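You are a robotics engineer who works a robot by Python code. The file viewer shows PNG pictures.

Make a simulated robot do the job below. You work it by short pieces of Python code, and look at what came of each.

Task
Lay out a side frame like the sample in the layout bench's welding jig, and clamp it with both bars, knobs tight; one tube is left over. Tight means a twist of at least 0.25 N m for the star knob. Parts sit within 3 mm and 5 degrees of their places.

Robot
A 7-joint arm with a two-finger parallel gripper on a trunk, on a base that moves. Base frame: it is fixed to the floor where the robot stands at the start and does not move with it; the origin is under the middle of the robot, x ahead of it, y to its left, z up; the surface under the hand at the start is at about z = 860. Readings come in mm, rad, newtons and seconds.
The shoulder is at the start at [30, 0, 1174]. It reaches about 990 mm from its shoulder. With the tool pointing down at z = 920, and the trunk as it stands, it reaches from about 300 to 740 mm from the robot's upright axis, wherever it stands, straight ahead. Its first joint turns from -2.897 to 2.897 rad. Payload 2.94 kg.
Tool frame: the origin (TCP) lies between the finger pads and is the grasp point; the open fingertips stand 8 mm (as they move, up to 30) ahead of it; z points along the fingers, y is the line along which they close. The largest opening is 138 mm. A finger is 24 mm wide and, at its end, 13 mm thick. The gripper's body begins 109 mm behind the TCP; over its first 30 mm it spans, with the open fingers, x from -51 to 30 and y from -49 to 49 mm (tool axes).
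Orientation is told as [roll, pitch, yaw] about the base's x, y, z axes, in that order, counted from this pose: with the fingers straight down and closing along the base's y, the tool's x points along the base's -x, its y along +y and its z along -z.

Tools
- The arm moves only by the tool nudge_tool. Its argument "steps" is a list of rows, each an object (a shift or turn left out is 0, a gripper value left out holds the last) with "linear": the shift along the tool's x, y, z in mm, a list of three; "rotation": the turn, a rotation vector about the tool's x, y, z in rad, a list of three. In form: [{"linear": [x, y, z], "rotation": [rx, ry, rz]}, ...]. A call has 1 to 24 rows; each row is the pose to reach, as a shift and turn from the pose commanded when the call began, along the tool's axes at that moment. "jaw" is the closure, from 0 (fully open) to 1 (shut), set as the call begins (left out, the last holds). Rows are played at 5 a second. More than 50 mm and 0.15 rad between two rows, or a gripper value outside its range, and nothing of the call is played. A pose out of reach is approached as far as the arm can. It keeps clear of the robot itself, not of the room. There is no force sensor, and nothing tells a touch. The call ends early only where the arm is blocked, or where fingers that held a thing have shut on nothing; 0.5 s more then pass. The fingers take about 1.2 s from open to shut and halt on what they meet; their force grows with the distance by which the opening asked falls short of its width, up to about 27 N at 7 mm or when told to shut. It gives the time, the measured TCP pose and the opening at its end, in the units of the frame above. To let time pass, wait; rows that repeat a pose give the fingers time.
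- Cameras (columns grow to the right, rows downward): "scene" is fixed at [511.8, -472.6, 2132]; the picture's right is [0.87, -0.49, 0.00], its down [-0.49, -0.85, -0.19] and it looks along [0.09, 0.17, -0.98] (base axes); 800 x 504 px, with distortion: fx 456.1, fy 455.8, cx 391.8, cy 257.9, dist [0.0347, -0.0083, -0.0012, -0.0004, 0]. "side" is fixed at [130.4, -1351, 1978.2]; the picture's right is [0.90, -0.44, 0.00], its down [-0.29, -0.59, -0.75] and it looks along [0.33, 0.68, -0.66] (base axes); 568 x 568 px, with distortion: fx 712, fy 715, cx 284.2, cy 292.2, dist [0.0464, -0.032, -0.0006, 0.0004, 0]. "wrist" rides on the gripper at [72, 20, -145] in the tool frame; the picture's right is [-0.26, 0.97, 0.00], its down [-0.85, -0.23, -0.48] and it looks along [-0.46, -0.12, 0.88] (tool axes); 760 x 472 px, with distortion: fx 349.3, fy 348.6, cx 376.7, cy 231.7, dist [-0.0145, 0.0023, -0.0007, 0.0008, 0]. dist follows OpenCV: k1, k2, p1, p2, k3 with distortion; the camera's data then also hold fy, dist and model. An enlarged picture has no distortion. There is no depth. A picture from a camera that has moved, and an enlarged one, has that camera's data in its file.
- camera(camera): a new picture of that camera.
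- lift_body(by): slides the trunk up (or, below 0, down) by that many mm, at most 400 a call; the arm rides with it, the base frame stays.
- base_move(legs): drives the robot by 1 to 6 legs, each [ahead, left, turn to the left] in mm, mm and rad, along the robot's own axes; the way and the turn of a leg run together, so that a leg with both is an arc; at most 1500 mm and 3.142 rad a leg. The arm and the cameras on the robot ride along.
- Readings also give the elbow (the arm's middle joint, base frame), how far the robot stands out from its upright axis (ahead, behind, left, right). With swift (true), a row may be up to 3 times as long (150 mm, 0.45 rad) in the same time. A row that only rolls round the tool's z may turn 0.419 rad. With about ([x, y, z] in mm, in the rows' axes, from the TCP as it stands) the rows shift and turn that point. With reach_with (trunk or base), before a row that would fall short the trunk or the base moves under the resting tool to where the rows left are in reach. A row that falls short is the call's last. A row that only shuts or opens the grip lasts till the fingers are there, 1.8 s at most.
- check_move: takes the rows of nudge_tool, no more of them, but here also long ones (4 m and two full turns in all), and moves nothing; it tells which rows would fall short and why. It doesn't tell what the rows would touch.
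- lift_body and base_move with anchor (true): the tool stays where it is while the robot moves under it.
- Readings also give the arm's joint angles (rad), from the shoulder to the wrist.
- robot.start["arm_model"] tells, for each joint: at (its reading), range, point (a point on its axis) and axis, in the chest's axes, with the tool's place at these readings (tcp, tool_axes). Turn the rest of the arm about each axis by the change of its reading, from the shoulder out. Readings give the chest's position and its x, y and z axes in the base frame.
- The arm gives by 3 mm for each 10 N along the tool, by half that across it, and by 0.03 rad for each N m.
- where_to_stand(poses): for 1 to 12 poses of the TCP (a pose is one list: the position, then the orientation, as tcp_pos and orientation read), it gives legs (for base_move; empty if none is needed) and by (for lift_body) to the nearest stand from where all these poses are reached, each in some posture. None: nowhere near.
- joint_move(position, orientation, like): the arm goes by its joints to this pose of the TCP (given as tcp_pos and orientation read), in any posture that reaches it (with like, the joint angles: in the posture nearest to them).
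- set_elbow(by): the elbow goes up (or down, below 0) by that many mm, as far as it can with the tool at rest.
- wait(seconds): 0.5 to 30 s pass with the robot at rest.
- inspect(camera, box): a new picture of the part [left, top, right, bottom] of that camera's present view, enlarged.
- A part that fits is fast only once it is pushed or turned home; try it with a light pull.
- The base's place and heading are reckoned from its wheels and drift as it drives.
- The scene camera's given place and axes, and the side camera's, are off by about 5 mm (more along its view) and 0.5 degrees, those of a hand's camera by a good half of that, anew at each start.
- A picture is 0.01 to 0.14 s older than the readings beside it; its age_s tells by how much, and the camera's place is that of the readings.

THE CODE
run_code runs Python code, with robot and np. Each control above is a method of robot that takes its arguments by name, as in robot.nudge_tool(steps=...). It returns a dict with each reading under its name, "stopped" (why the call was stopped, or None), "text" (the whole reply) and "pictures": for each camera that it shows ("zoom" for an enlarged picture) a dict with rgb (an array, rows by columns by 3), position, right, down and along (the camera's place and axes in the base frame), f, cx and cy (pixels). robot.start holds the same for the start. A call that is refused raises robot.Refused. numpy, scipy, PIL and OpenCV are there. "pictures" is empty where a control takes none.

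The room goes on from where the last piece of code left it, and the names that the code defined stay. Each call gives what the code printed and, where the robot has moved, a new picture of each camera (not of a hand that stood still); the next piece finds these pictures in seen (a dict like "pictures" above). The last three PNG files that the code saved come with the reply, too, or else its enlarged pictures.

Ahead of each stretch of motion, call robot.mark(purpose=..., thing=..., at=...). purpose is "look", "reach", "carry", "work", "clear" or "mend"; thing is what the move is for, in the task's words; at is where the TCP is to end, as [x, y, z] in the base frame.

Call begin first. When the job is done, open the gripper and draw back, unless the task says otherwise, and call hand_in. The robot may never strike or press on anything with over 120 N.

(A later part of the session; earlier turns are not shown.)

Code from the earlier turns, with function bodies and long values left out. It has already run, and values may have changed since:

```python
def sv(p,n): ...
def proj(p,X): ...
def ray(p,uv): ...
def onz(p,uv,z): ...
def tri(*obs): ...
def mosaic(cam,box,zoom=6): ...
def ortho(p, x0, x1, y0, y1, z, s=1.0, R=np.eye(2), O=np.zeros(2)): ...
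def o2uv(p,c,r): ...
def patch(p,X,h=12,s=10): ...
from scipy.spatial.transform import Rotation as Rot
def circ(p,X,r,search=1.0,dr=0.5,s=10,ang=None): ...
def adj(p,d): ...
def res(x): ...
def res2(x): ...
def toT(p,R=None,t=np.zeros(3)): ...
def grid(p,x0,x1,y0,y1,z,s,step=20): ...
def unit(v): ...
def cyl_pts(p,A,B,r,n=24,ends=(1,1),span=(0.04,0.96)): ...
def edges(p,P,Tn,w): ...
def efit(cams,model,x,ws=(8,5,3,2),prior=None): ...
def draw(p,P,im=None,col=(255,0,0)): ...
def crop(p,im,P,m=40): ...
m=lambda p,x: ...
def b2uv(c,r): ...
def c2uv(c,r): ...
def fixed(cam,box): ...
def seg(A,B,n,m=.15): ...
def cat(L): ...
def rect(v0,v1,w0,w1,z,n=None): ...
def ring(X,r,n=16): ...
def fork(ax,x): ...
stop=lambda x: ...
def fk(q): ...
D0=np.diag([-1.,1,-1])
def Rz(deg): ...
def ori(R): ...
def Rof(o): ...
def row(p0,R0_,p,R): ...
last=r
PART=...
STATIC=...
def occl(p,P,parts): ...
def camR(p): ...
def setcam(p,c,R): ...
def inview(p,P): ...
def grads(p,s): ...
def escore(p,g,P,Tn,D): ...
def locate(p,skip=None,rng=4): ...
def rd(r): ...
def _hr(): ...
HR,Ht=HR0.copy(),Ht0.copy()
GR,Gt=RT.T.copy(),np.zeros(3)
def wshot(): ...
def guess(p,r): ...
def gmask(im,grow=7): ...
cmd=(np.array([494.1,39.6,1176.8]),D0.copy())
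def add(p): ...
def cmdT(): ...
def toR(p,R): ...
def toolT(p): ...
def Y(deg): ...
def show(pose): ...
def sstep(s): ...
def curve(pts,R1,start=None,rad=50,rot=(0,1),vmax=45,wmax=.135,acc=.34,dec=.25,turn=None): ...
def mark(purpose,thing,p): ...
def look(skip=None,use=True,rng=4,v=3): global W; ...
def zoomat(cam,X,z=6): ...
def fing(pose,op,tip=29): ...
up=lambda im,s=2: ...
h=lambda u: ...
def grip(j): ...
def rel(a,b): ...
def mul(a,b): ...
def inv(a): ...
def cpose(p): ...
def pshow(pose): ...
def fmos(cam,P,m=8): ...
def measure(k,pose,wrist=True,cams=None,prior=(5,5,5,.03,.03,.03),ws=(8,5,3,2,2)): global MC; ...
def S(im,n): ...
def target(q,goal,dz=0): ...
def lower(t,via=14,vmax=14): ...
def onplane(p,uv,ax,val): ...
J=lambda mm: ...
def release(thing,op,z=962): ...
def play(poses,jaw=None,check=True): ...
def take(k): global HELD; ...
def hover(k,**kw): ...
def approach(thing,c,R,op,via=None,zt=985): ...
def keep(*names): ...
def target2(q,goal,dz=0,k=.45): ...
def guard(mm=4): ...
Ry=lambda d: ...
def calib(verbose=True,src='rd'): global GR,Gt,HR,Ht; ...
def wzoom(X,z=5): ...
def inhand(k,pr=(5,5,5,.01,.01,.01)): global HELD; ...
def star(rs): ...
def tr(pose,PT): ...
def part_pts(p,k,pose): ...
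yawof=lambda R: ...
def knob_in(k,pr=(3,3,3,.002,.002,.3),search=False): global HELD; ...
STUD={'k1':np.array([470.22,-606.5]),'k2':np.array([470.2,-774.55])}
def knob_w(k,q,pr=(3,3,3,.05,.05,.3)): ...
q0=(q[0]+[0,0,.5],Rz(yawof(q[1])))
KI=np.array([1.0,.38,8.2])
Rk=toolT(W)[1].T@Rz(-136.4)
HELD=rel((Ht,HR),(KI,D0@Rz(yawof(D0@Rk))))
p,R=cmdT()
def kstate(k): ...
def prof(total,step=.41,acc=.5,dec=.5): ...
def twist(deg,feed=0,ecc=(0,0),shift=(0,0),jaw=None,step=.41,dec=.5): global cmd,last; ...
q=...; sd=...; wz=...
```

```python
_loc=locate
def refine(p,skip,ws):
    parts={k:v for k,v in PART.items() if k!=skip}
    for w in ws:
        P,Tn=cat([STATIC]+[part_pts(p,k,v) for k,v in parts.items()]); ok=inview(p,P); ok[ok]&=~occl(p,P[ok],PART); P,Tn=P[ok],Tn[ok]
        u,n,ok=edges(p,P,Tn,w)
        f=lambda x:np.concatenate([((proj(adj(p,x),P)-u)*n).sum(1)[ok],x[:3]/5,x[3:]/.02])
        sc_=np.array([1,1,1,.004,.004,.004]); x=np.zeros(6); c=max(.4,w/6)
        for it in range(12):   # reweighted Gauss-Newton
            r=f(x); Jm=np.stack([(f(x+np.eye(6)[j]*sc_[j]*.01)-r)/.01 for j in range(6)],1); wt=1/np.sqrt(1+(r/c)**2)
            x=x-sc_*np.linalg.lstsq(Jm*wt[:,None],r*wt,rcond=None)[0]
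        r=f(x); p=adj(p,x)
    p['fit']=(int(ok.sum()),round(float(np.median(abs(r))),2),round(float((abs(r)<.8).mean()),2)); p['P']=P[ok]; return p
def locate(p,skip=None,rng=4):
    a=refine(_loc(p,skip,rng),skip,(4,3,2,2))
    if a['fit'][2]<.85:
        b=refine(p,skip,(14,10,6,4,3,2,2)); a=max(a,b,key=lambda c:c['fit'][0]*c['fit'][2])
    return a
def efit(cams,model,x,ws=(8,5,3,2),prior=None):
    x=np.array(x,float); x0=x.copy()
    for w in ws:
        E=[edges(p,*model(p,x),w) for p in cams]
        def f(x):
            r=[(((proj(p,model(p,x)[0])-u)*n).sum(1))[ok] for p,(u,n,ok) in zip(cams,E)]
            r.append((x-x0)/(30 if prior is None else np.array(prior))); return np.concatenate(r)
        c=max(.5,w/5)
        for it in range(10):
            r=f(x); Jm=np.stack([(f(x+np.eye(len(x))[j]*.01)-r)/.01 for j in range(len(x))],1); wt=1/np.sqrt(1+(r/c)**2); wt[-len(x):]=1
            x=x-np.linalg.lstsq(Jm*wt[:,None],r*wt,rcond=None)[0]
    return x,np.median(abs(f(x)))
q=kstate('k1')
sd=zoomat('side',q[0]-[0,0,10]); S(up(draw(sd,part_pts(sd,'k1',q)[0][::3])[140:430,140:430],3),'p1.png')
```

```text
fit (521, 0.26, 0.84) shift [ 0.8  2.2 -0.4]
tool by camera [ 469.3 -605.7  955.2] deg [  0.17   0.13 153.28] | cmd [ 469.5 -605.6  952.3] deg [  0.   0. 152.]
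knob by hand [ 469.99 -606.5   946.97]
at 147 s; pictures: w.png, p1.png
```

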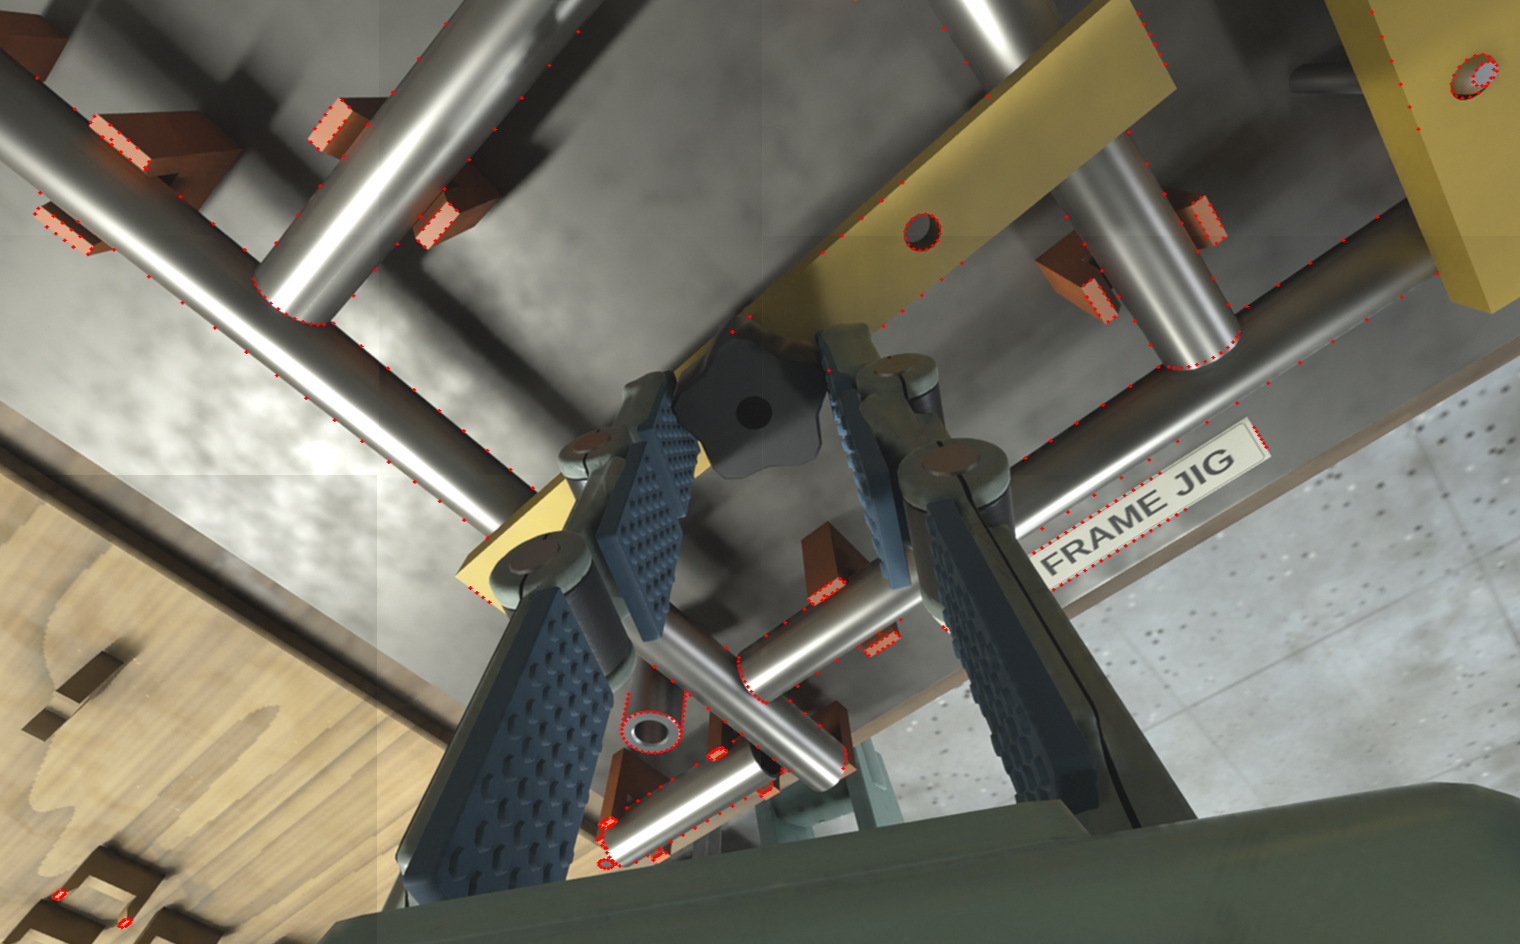

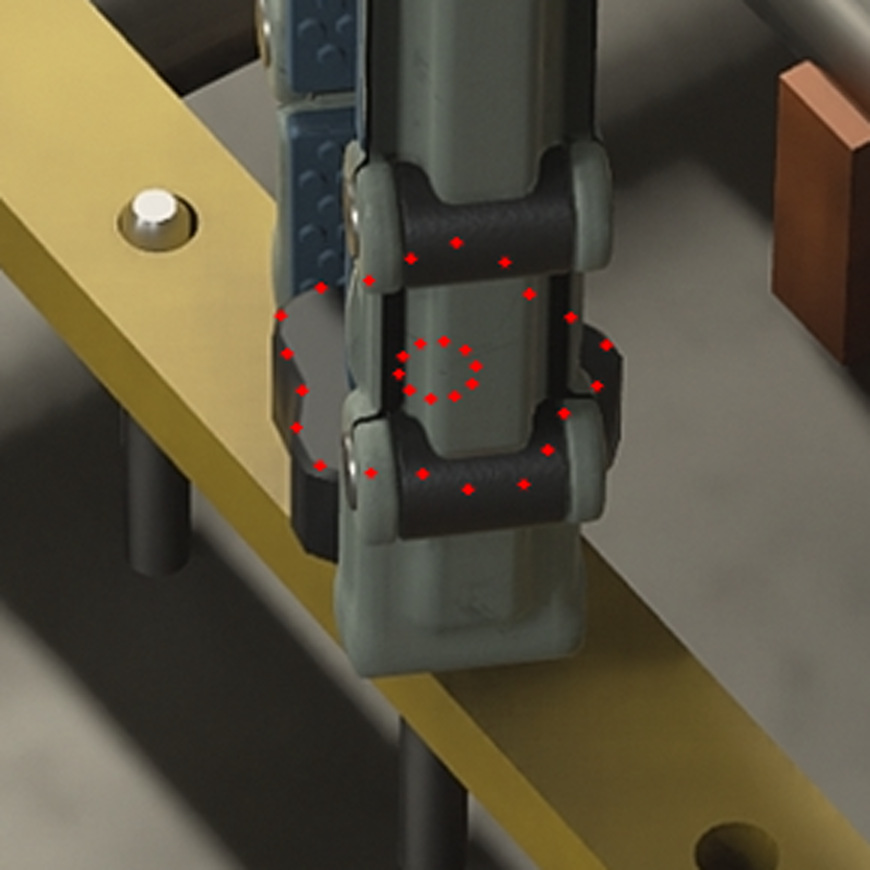

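```python
def back(k,deg,ztop):
    grip(J(49)); p=cmdT()[0]
    twist(-deg,feed=p[2]-(ztop+7.5),shift=STUD[k]-p[:2])
def knob_fix(k,z,ang):
    """knob on its stud: fit height and angle"""
    Wn=dict(W); Wn.pop('mask'); g=grads(Wn,1.5); best=(-9,)
    D=np.array([[0,0,d] for d in np.arange(-2.5,2.6,.5)])
    for a in np.arange(-36,36,1.5):
        qq=(np.array([*STUD[k],z]),Rz(ang+a)); s=escore(Wn,g,*part_pts(Wn,k,qq),D)
        if s.max()>best[0]: best=(s.max(),(qq[0]+D[s.argmax()],qq[1]))
    q=measure(k,best[1],cams=[zoomat('side',best[1][0]),Wn],ws=(3,2,2),prior=(.1,.1,3,.0001,.0001,.3)); PART[k]=q
    print('  in tool',rel(toolT(W),q)[0].round(2),'angle to hand',round((yawof(q[1])-yawof(toolT(W)[1]@D0))%72,2),'abs',round(yawof(q[1])%72,2)); return q
PART['k1']=q
back('k1',324,947.0)
look('k1',use=False); q=knob_fix('k1',947,yawof(q[1])); keep('m.png')
for d in (360,396,432):
    print(d,robot.check_move(steps=[dict(rotation=[0,0,float(np.radians(d)*s)]) for s in prof(np.radians(d))])['text'])
```

```text
t 147.9 rows 1 T [ 469.7 -606.9  952.3] deg [  0.18   0.03 152.24] err [ 0.2 -1.3  0. ] [-3.  1.  4.] open 49.2 q [-0.047, 0.99, -1.126, 1.698, 0.984, 1.127, 2.096] chest 1173.5
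t 151.3 rows 15 T [ 469.5 -607.   956.1] deg [  0.05  -0.26 116.15] err [-0.8 -0.5  1.6] [4. 3. 3.] open 49.2 q [0.754, 0.637, 0.084, 1.686, -0.066, 0.826, -2.819]
fit (452, 0.25, 0.88) shift [ 0.5  0.9 -0.6]
tool by camera [ 470.1 -606.8  955.3] deg [  0.26  -0.06 115.84] | cmd [ 470.2 -606.5  954.5] deg [  0.   0. 116.]
k1 measured [ 470.2 -606.4  947.1] deg [  -0.      0.   -100.58] e 0.29
  in tool [-0.26 -0.25  8.11] angle to hand 71.57 abs 43.42
360 every row is in reach
396 would fall short: row 18 (row 18: joint 7 at its end (1 is at the shoulder); short by 0.0 mm and 0.175 rad; another posture of the arm reaches the last pose; with reach_with the robot looks for a place from which the rows are in reach)
Traceback (most recent call last):
  File "code55", line 18, in <module>
    print(d,robot.check_move(steps=[dict(rotation=[0,0,float(np.radians(d)*s)]) for s in prof(np.radians(d))])['text'])
            ~~~~~~~~~~~~~~~~^^^^^^^^^^^^^^^^^^^^^^^^^^^^^^^^^^^^^^^^^^^^^^^^^^^^^^^^^^^^^^^^^^^^^^^^^^^^^^^^^^
Refused: 7.341405990494043 is not a number from -6.98132 to 6.98132
at 151 s; pictures: scene, wrist, side, m.png
```

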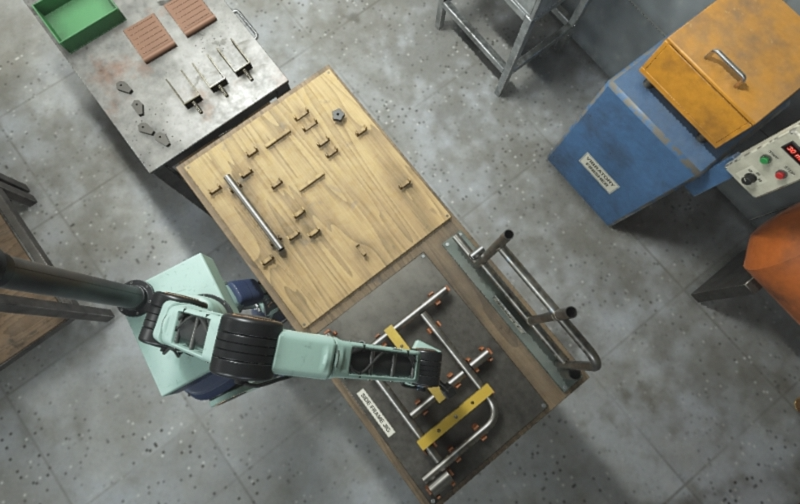

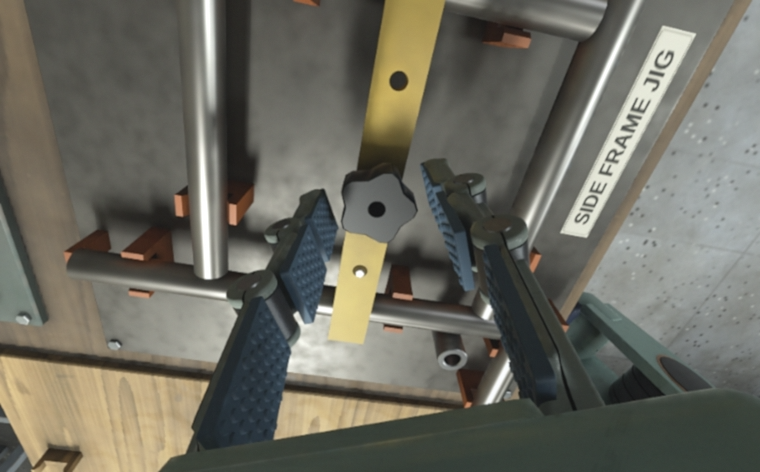

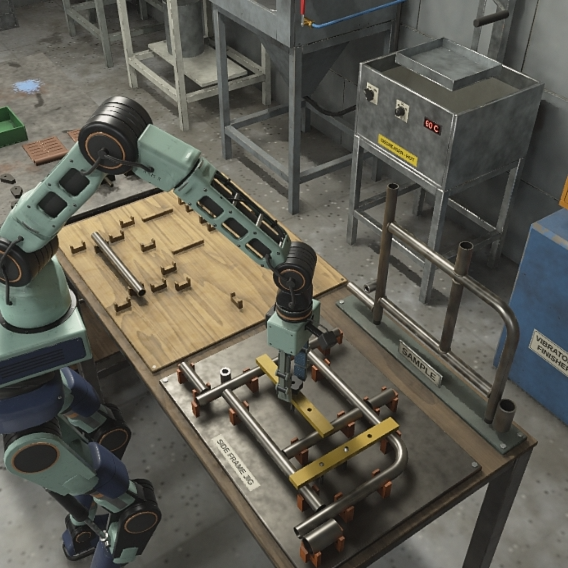

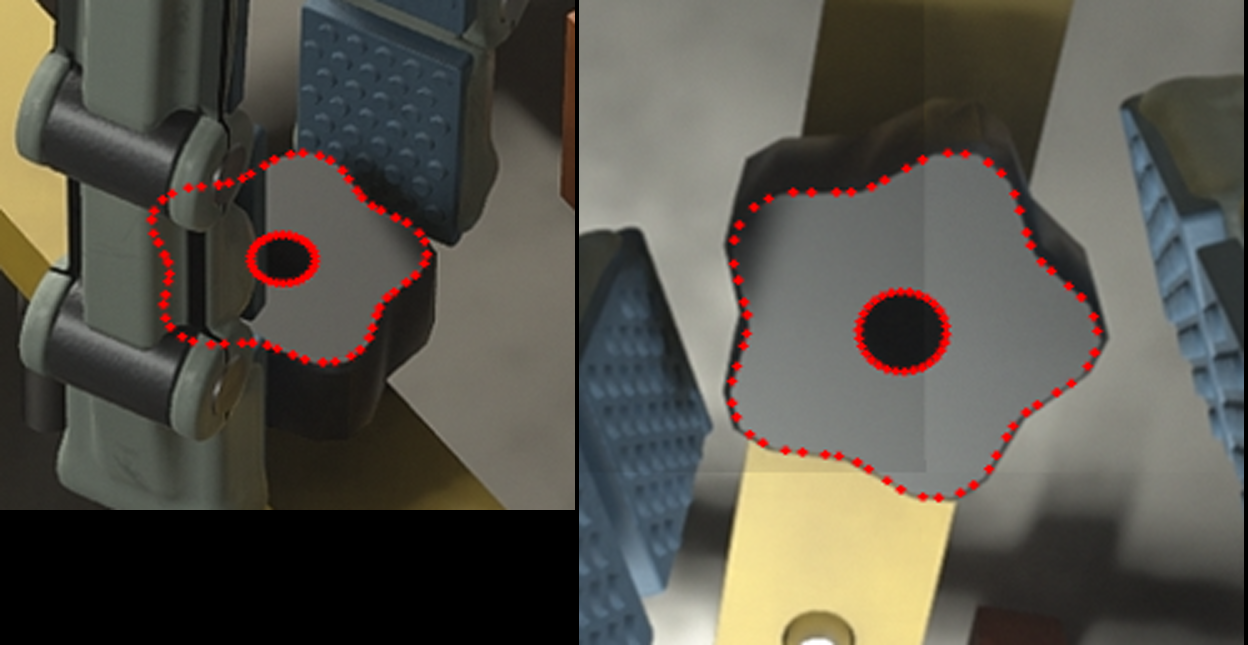

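```python
def stroke(k,deg,z,feed=None,**kw):
    twist(deg,feed=1.3*deg/360 if feed is None else feed,**kw); look(k,use=False); q=knob_fix(k,z,yawof(PART[k][1])-deg); keep('m.png'); return q
grip(1); q=stroke('k1',360,945.8)
```

```text
t 152.1 rows 1 T [ 470.7 -606.2  954.7] deg [  0.05  -0.26 116.03] err [0.5 0.3 0.2] [4. 3. 1.] open 37.5 q [0.754, 0.639, 0.084, 1.686, -0.065, 0.824, -2.817] chest 1173.9
t 155.9 rows 17 T [ 470.4 -607.1  954. ] deg [ -0.18   0.25 115.8 ] err [ 0.1 -0.6  0.8] [-3. -5. -3.] open 37.5 q [-0.084, 1.07, -1.225, 1.695, 1.086, 1.208, 2.681]
fit (448, 0.25, 0.91) shift [ 2.2  0.2 -1. ]
tool by camera [ 470.5 -606.6  953.4] deg [ -0.04  -0.05 116.92] | cmd [ 470.2 -606.5  953.2] deg [  0.   0. 116.]
k1 measured [ 470.2 -606.5  946.2] deg [ -0.     0.   -99.37] e 0.4
  in tool [-0.28  0.24  7.19] angle to hand 71.71 abs 44.63
at 156 s; pictures: scene, wrist, side, m.png
```

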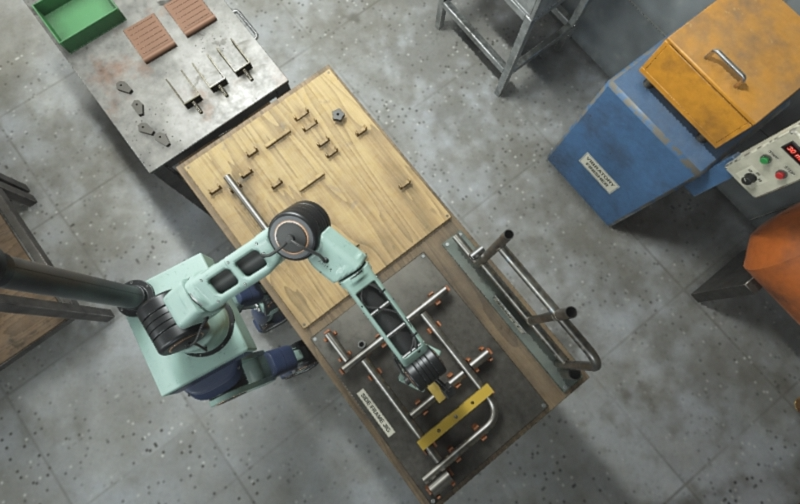

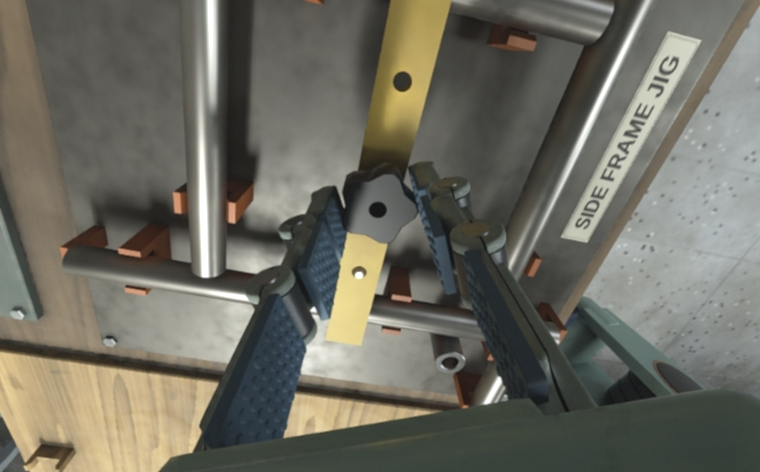

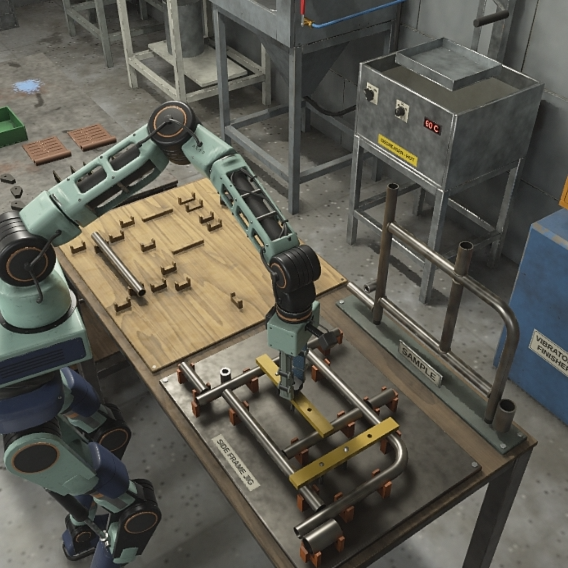

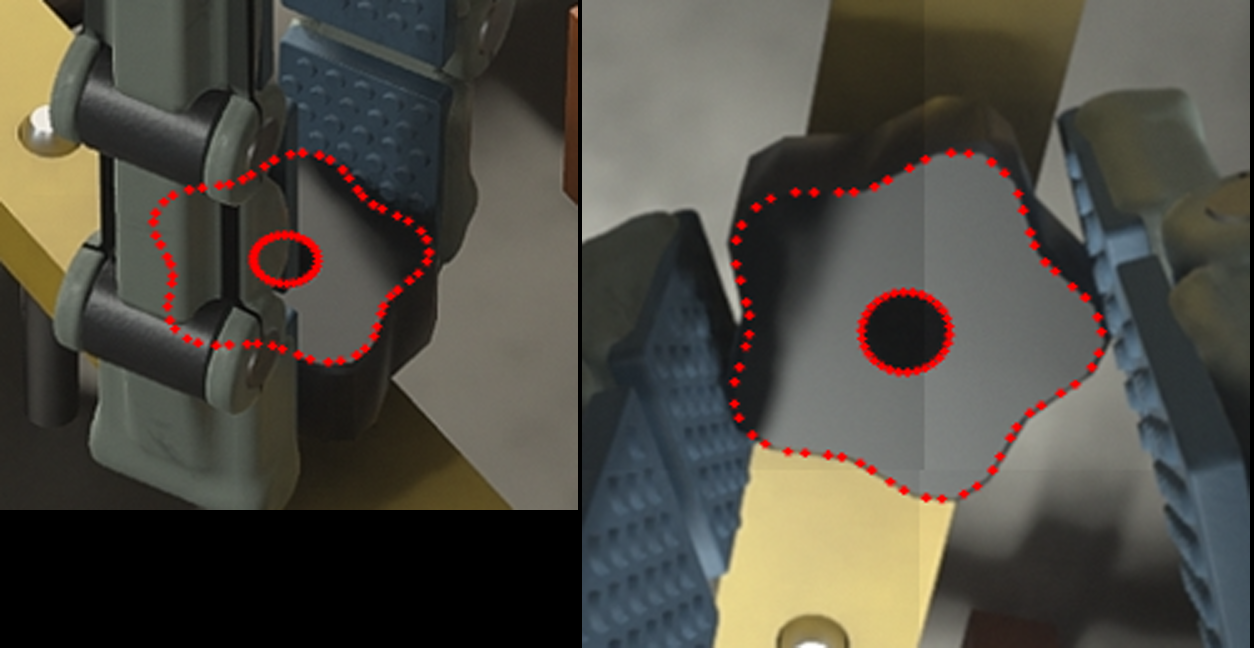

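```python
back('k1',360,946.0); look('k1',use=False); q=knob_fix('k1',946,yawof(q[1]))
grip(1); q=stroke('k1',360,944.8)
```

```text
t 156.4 rows 1 T [ 470.5 -607.3  954.1] deg [ -0.18   0.25 115.8 ] err [ 0.3 -0.8  0.9] [-3. -5. -3.] open 48.7 q [-0.084, 1.07, -1.225, 1.695, 1.084, 1.208, 2.683] chest 1173.9
t 160.3 rows 17 T [ 470.3 -606.7  954.2] deg [ -0.01  -0.03 116.26] err [ 0.1 -0.2  0.7] [1. 0. 5.] open 48.7 q [0.759, 0.639, 0.091, 1.693, -0.073, 0.815, -2.812]
fit (460, 0.25, 0.9) shift [ 0.1  1.1 -0.4]
tool by camera [ 470.4 -605.8  953.8] deg [  0.03   0.04 116.25] | cmd [ 470.2 -606.5  953.5] deg [  0.   0. 116.]
k1 measured [ 470.1 -606.4  945.9] deg [  -0.      0.   -100.52] e 0.31
  in tool [0.45 0.53 7.9 ] angle to hand 71.22 abs 43.48
t 161.0 rows 1 T [ 470.2 -606.8  954.2] deg [ -0.13  -0.03 116.26] err [-0.  -0.3  0.7] [ 2. -2.  5.] open 37.8 q [0.759, 0.639, 0.091, 1.693, -0.073, 0.815, -2.813] chest 1173.3
t 164.8 rows 17 T [ 469.9 -606.9  952.9] deg [ -0.01   0.02 115.86] err [-0.3 -0.4  0.7] [-0. -0. -2.] open 37.8 q [-0.086, 1.077, -1.23, 1.695, 1.091, 1.211, 2.677]
fit (443, 0.25, 0.9) shift [ 1.1  1.3 -0.3]
tool by camera [ 470.3 -606.1  952.5] deg [  0.03   0.14 116.45] | cmd [ 470.2 -606.5  952.2] deg [  0.   0. 116.]
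k1 measured [ 470.2 -606.4  944.8] deg [ -0.     0.   -99.94] e 0.48
  in tool [0.23 0.27 7.68] angle to hand 71.61 abs 44.06
at 165 s; pictures: scene, wrist, side, m.png
```

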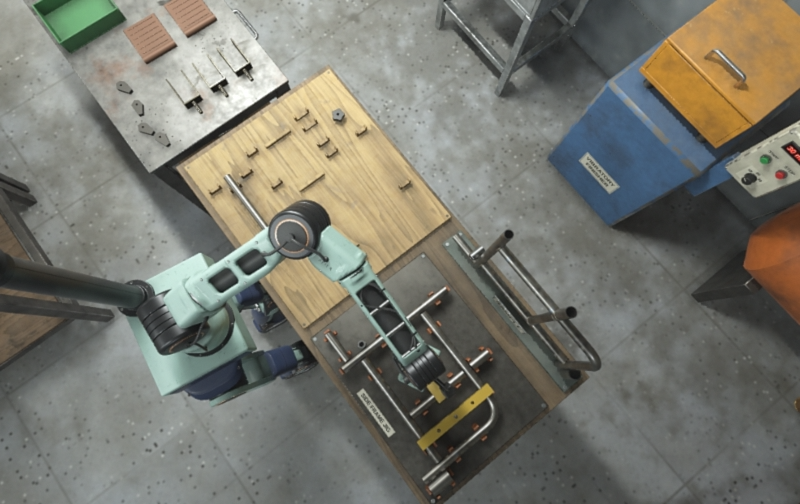

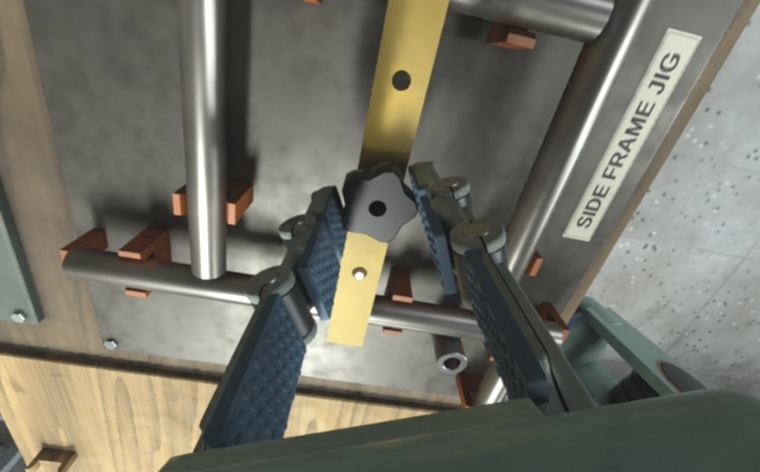

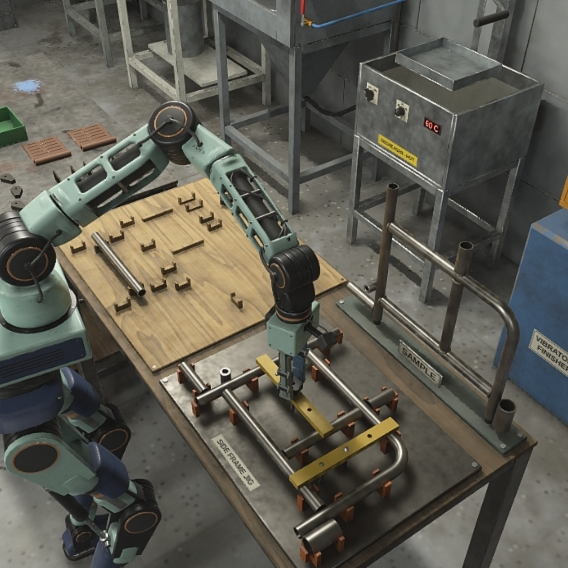

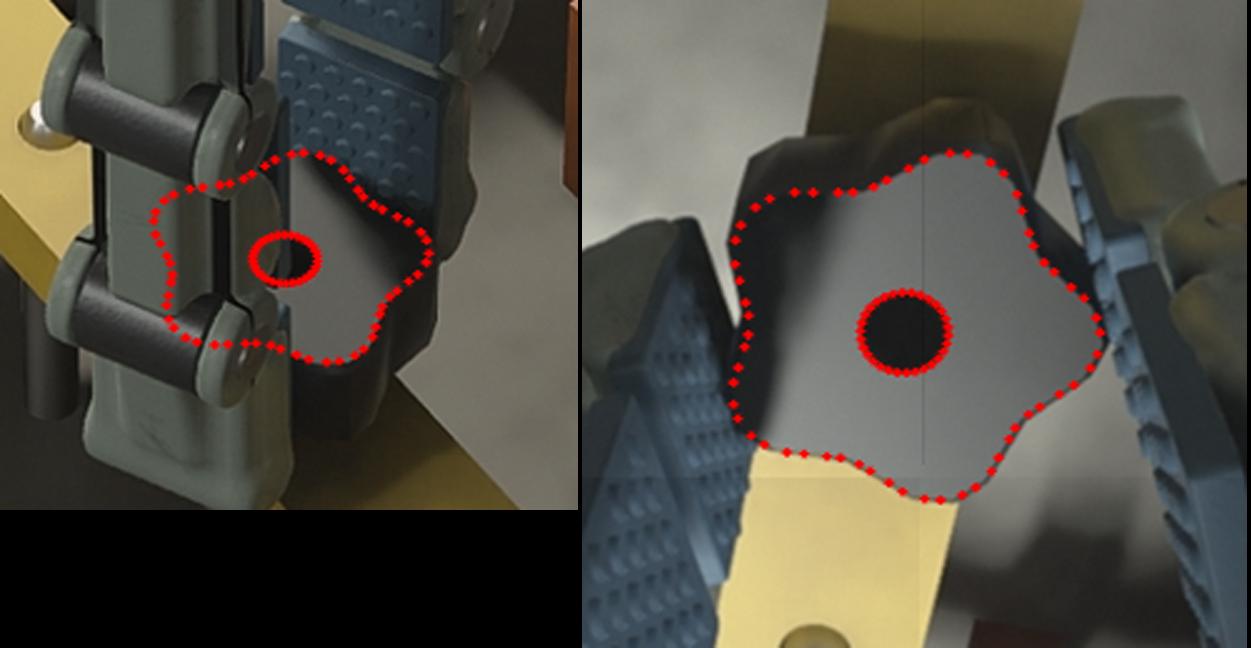

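```python
back('k1',360,944.7); look('k1',use=False); q=knob_fix('k1',944.7,yawof(q[1]))
grip(1); q=stroke('k1',360,943.5,dec=.3)
```

```text
t 165.4 rows 1 T [ 469.5 -607.9  953. ] deg [ -0.01   0.14 115.75] err [-0.7 -1.4  0.8] [-2. -1. -4.] open 48.8 q [-0.084, 1.077, -1.23, 1.695, 1.089, 1.211, 2.679] chest 1173.0
t 169.3 rows 17 T [ 470.1 -607.7  953.1] deg [  0.05   0.08 116.26] err [-0.2 -1.2  0.9] [-2.  0.  5.] open 48.8 q [0.747, 0.641, 0.075, 1.689, -0.059, 0.815, -2.827]
fit (459, 0.25, 0.9) shift [ 0.5  1.4 -0.7]
tool by camera [ 470.7 -606.3  952.4] deg [  0.09   0.06 116.05] | cmd [ 470.2 -606.5  952.2] deg [  0.   0. 116.]
k1 measured [ 470.1 -606.4  944.7] deg [  -0.      0.   -100.94] e 0.27
  in tool [-0.16  0.54  7.77] angle to hand 71.01 abs 43.06
t 170.3 rows 1 T [ 470.8 -606.7  951.1] deg [ -0.18  -0.03 115.98] err [ 0.6 -0.2 -1.1] [ 2. -3. -0.] open 37.7 q [0.747, 0.641, 0.073, 1.689, -0.056, 0.815, -2.822] chest 1173.1
t 174.3 rows 18 T [ 471.  -607.1  951.5] deg [ -0.18  -0.03 115.98] err [ 0.7 -0.6  0.6] [ 2. -3. -0.] open 37.7 q [-0.079, 1.073, -1.222, 1.691, 1.086, 1.208, 2.679]
fit (447, 0.25, 0.89) shift [ 0.4  0.7 -0.1]
tool by camera [ 470.6 -606.7  951.4] deg [ -0.09   0.03 116.55] | cmd [ 470.2 -606.5  950.9] deg [  0.   0. 116.]
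k1 measured [ 470.2 -606.5  943.7] deg [ -0.     0.   -99.83] e 0.47
  in tool [-0.43  0.25  7.67] angle to hand 71.62 abs 44.17
at 174 s; pictures: scene, wrist, side, m.png
```

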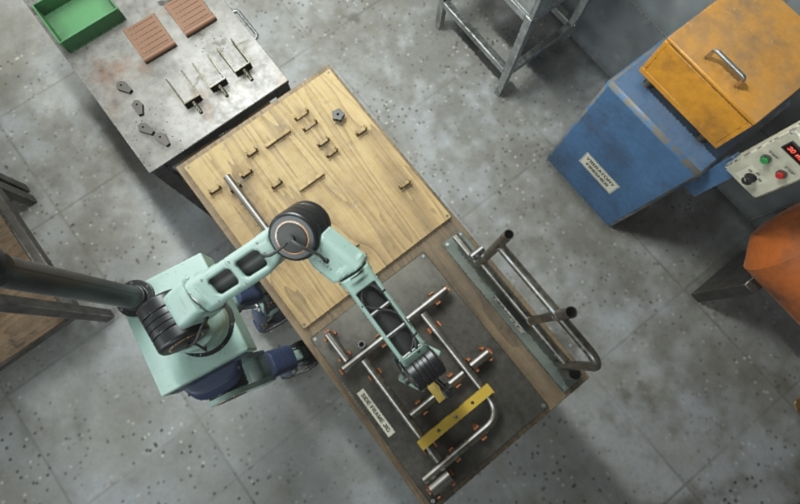

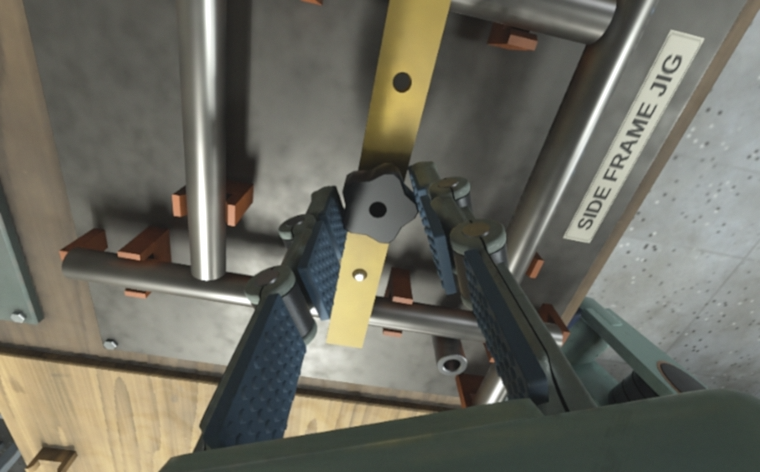

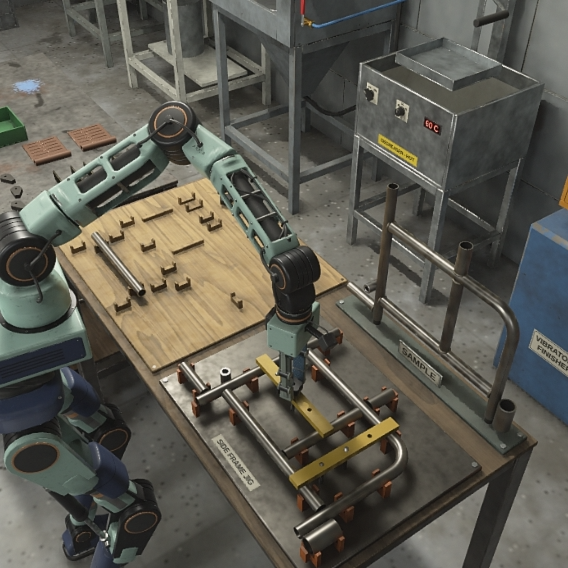

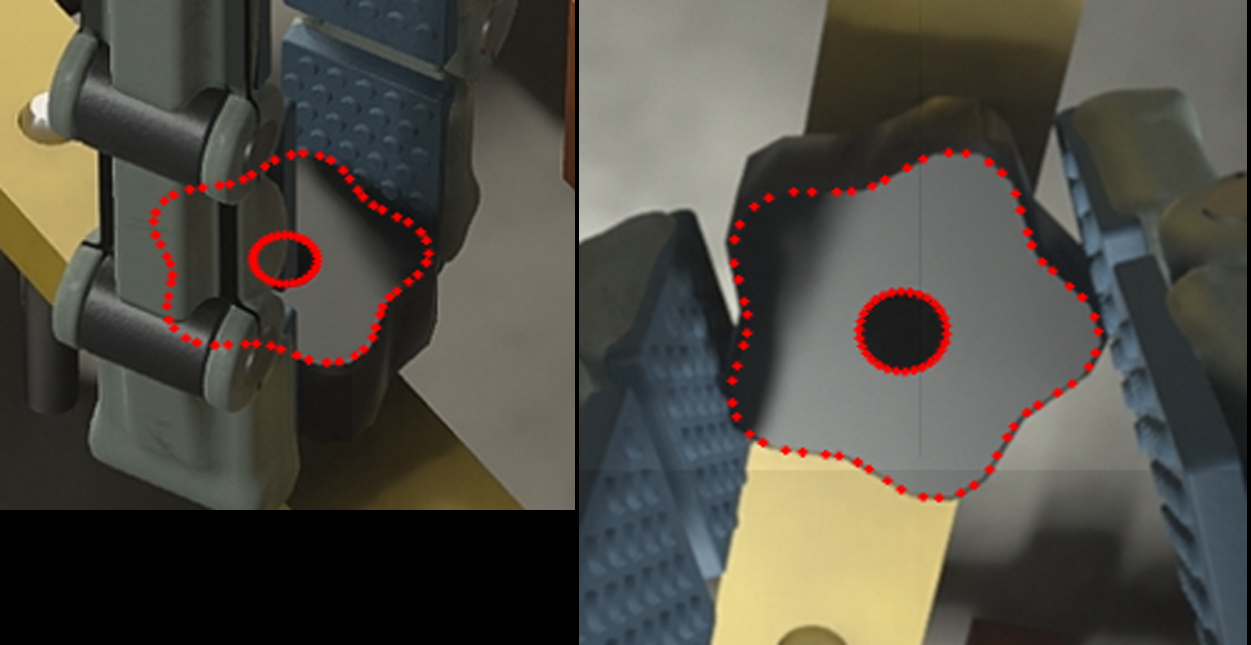

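```python
back('k1',216,943.5); look('k1',use=False); q=knob_fix('k1',943.5,yawof(q[1]))
grip(1); q=stroke('k1',65,943.3,step=.3,dec=.4)
```

```text
t 174.8 rows 1 T [ 471.1 -607.   951.6] deg [ -0.18  -0.03 115.98] err [ 0.9 -0.5  0.7] [ 2. -3. -0.] open 48.8 q [-0.079, 1.073, -1.22, 1.691, 1.086, 1.208, 2.679] chest 1173.1
t 177.5 rows 11 T [ 471.  -607.   951.8] deg [ -0.23  -0.08 -28.12] err [ 0.8 -0.5  0.8] [-4.  1. -2.] open 48.8 q [0.3, 0.707, -0.538, 1.693, 0.449, 0.866, -0.686]
fit (608, 0.25, 0.89) shift [-1.1 -0.2 -0.4]
tool by camera [ 469.9 -606.9  951.4] deg [ -0.14  -0.03 -28.06] | cmd [ 470.2 -606.5  951. ] deg [ -0.  -0. -28.]
k1 measured [ 470.2 -606.5  943.5] deg [   0.      0.   -100.54] e 0.38
  in tool [-0.08  0.5   7.87] angle to hand 71.53 abs 43.46
t 178.2 rows 1 T [ 471.1 -606.9  951.8] deg [ -0.12  -0.03 -28.01] err [ 0.9 -0.4  0.8] [-2.  1. -0.] open 37.4 q [0.3, 0.707, -0.538, 1.693, 0.449, 0.866, -0.688] chest 1172.8
t 179.8 rows 6 T [ 470.9 -607.1  951.6] deg [ -0.04  -0.07 -92.64] err [ 0.6 -0.6  0.9] [-1.  1.  6.] open 37.4 q [0.141, 0.794, -0.784, 1.689, 0.668, 0.948, 0.286]
fit (586, 0.26, 0.81) shift [-1.6  0.5 -0.3]
tool by camera [ 469.9 -606.5  951.2] deg [ -0.09   0.04 -91.95] | cmd [ 470.2 -606.5  950.8] deg [ -0.  -0. -93.]
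k1 measured [ 470.2 -606.6  943.2] deg [   0.     -0.   -164.32] e 0.24
  in tool [-0.06  0.26  8.05] angle to hand 71.63 abs 51.68
at 180 s; pictures: scene, wrist, side, m.png
```

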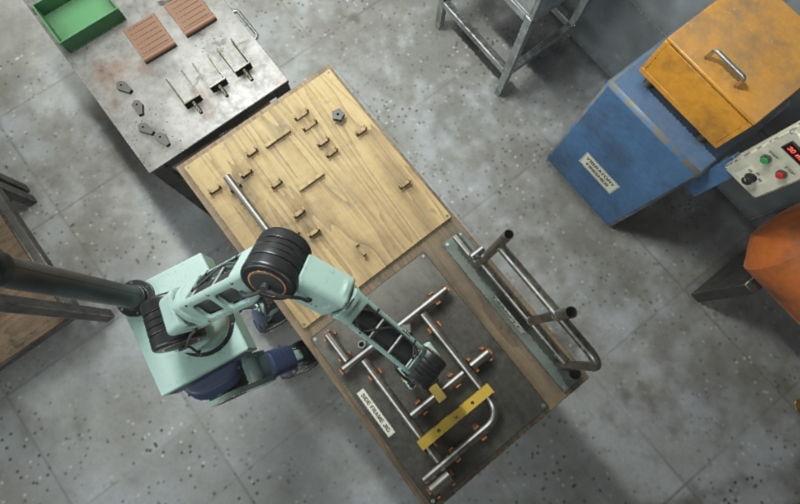

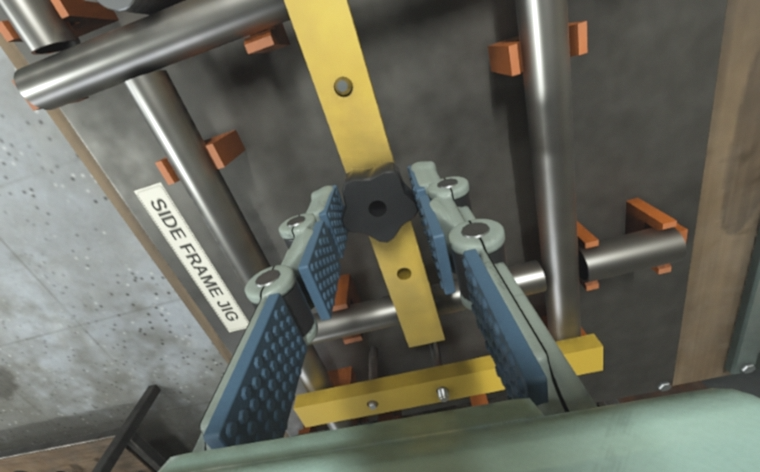

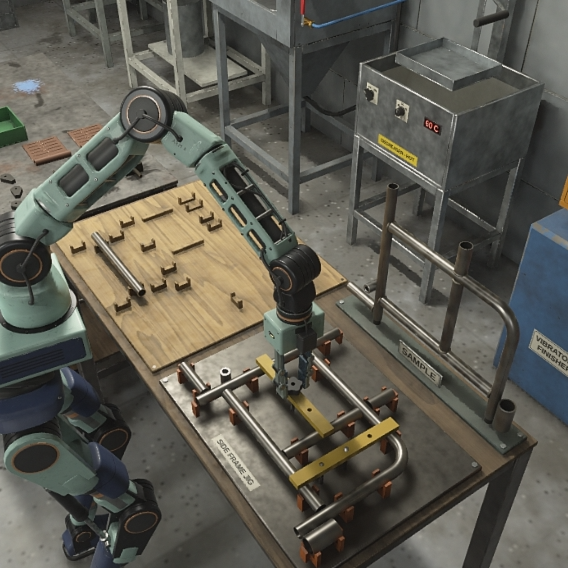

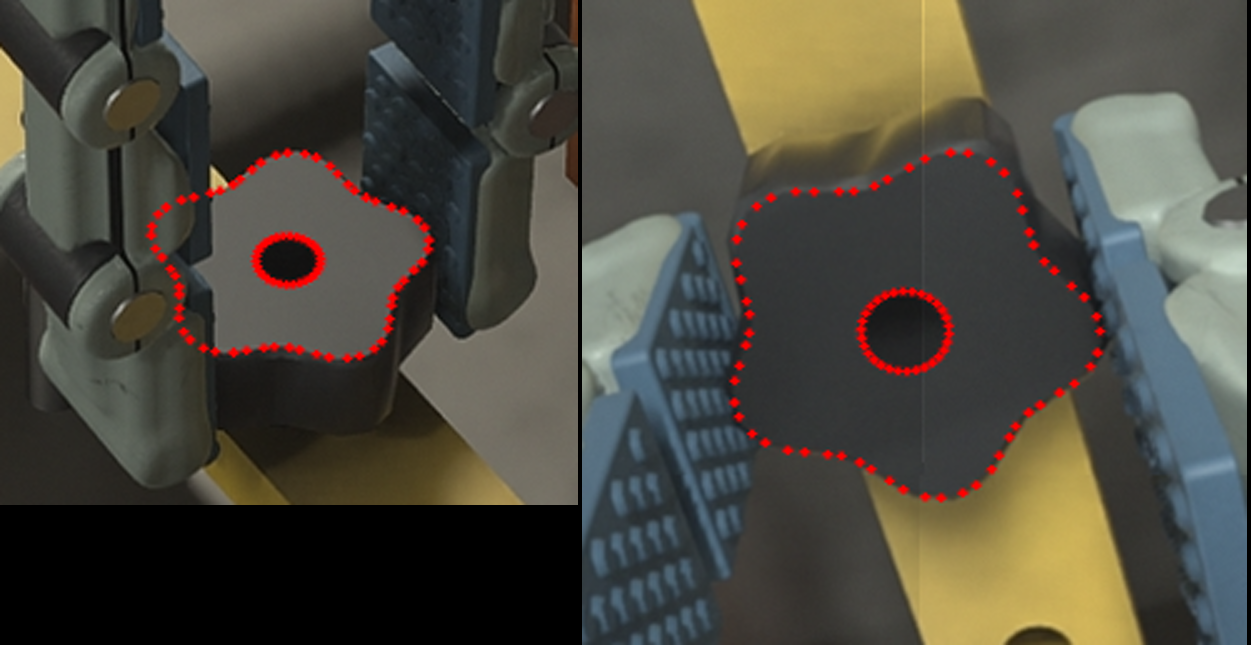

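```python
q=stroke('k1',25,943.2,step=.15,dec=.5)
```

```text
t 181.2 rows 4 T [ 470.8 -607.   951.5] deg [  -0.03    0.11 -117.62] err [ 0.5 -0.5  0.9] [ 2. -0.  7.] open 37.4 q [0.082, 0.841, -0.881, 1.693, 0.763, 0.986, 0.658]
fit (629, 0.25, 0.86) shift [-1.1  0.8 -0.5]
tool by camera [ 469.8 -606.5  951.1] deg [   0.03    0.07 -117.57] | cmd [ 470.2 -606.5  950.7] deg [   0.   -0. -118.]
k1 measured [ 470.2 -606.6  943.1] deg [ -0.    -0.   178.04] e 0.24
  in tool [0.01 0.34 7.93] angle to hand 7.6 abs 34.04
at 181 s; pictures: scene, wrist, side, m.png
```

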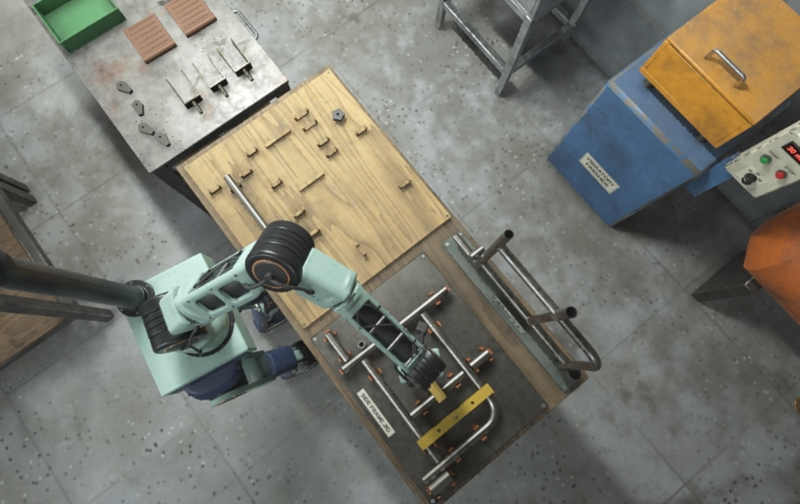

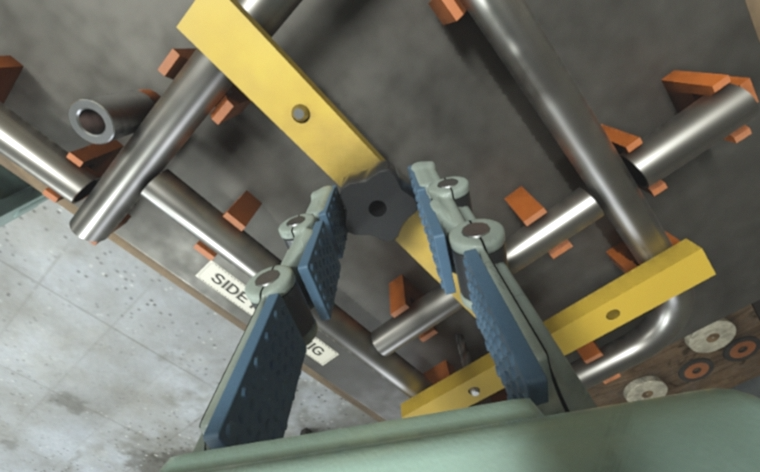

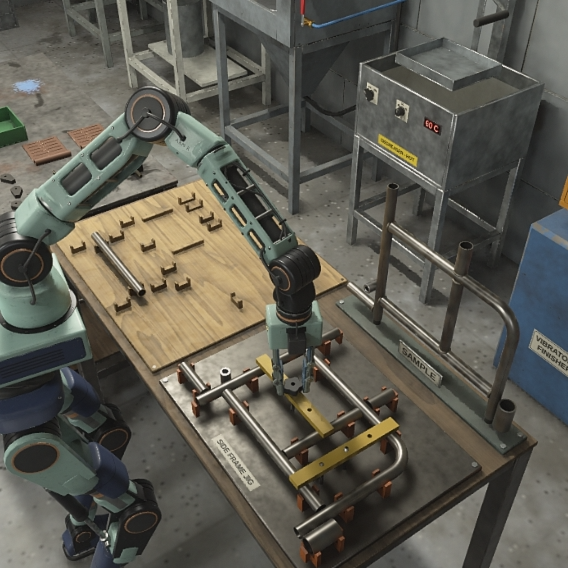

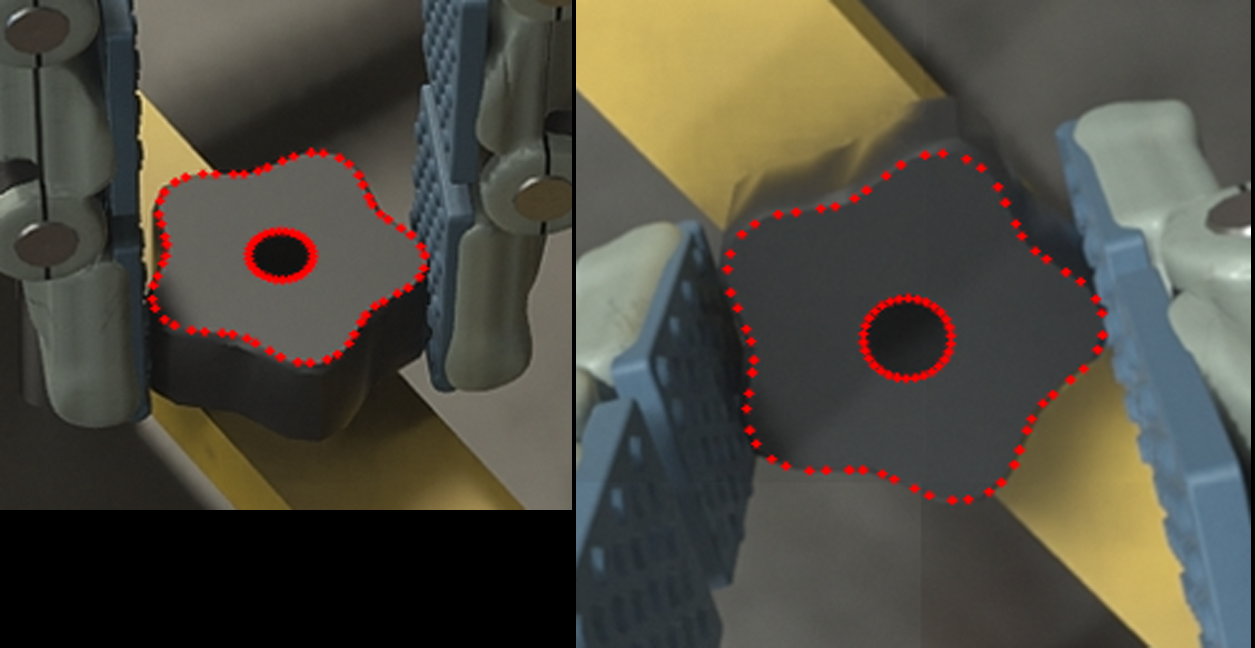

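```python
q=stroke('k1',16,943.15,feed=0,step=.15,dec=1); print(last['text'])
```

```text
t 182.1 rows 3 T [ 470.  -606.4  951.1] deg [   0.26    0.06 -133.15] err [-0.2  0.1  0.5] [-2. -4. 15.] open 36.5 q [0.056, 0.866, -0.929, 1.695, 0.806, 1.009, 0.901]
fit (616, 0.25, 0.82) shift [-0.3 -0.5 -0.2]
tool by camera [ 469.5 -606.9  951. ] deg [   0.05    0.01 -132.86] | cmd [ 470.2 -606.5  950.7] deg [   0.   -0. -134.]
k1 measured [ 470.2 -606.6  943.1] deg [  0.    -0.   176.25] e 0.24
  in tool [0.74 0.3  7.93] angle to hand 21.12 abs 32.25
time: 182.1
tcp_pos: [554.5, -529.2, 953.2]
orientation: [0.004, 0.001, -2.176]
opening: 36.5
joint angles: [0.056, 0.866, -0.929, 1.695, 0.806, 1.009, 0.901]
elbow: [441.9, -239.4, 1394.8]
joints allow a turn about the tool's z of: [2.269, -5.236]
trunk travel left (down, up): [-394.0, 59.0]
robot x, y, heading: [128.0, -200.6, 0.002]
stands out: [510.0, 283.0, 283.0, 383.0]
chest position: [125.0, -198.8, 1175.5]
chest axes: [[1.0, -0.0012, 0.0001], [0.0012, 1.0, 0.0002], [-0.0001, -0.0002, 1.0]]
at 182 s; pictures: scene, wrist, side, m.png
```

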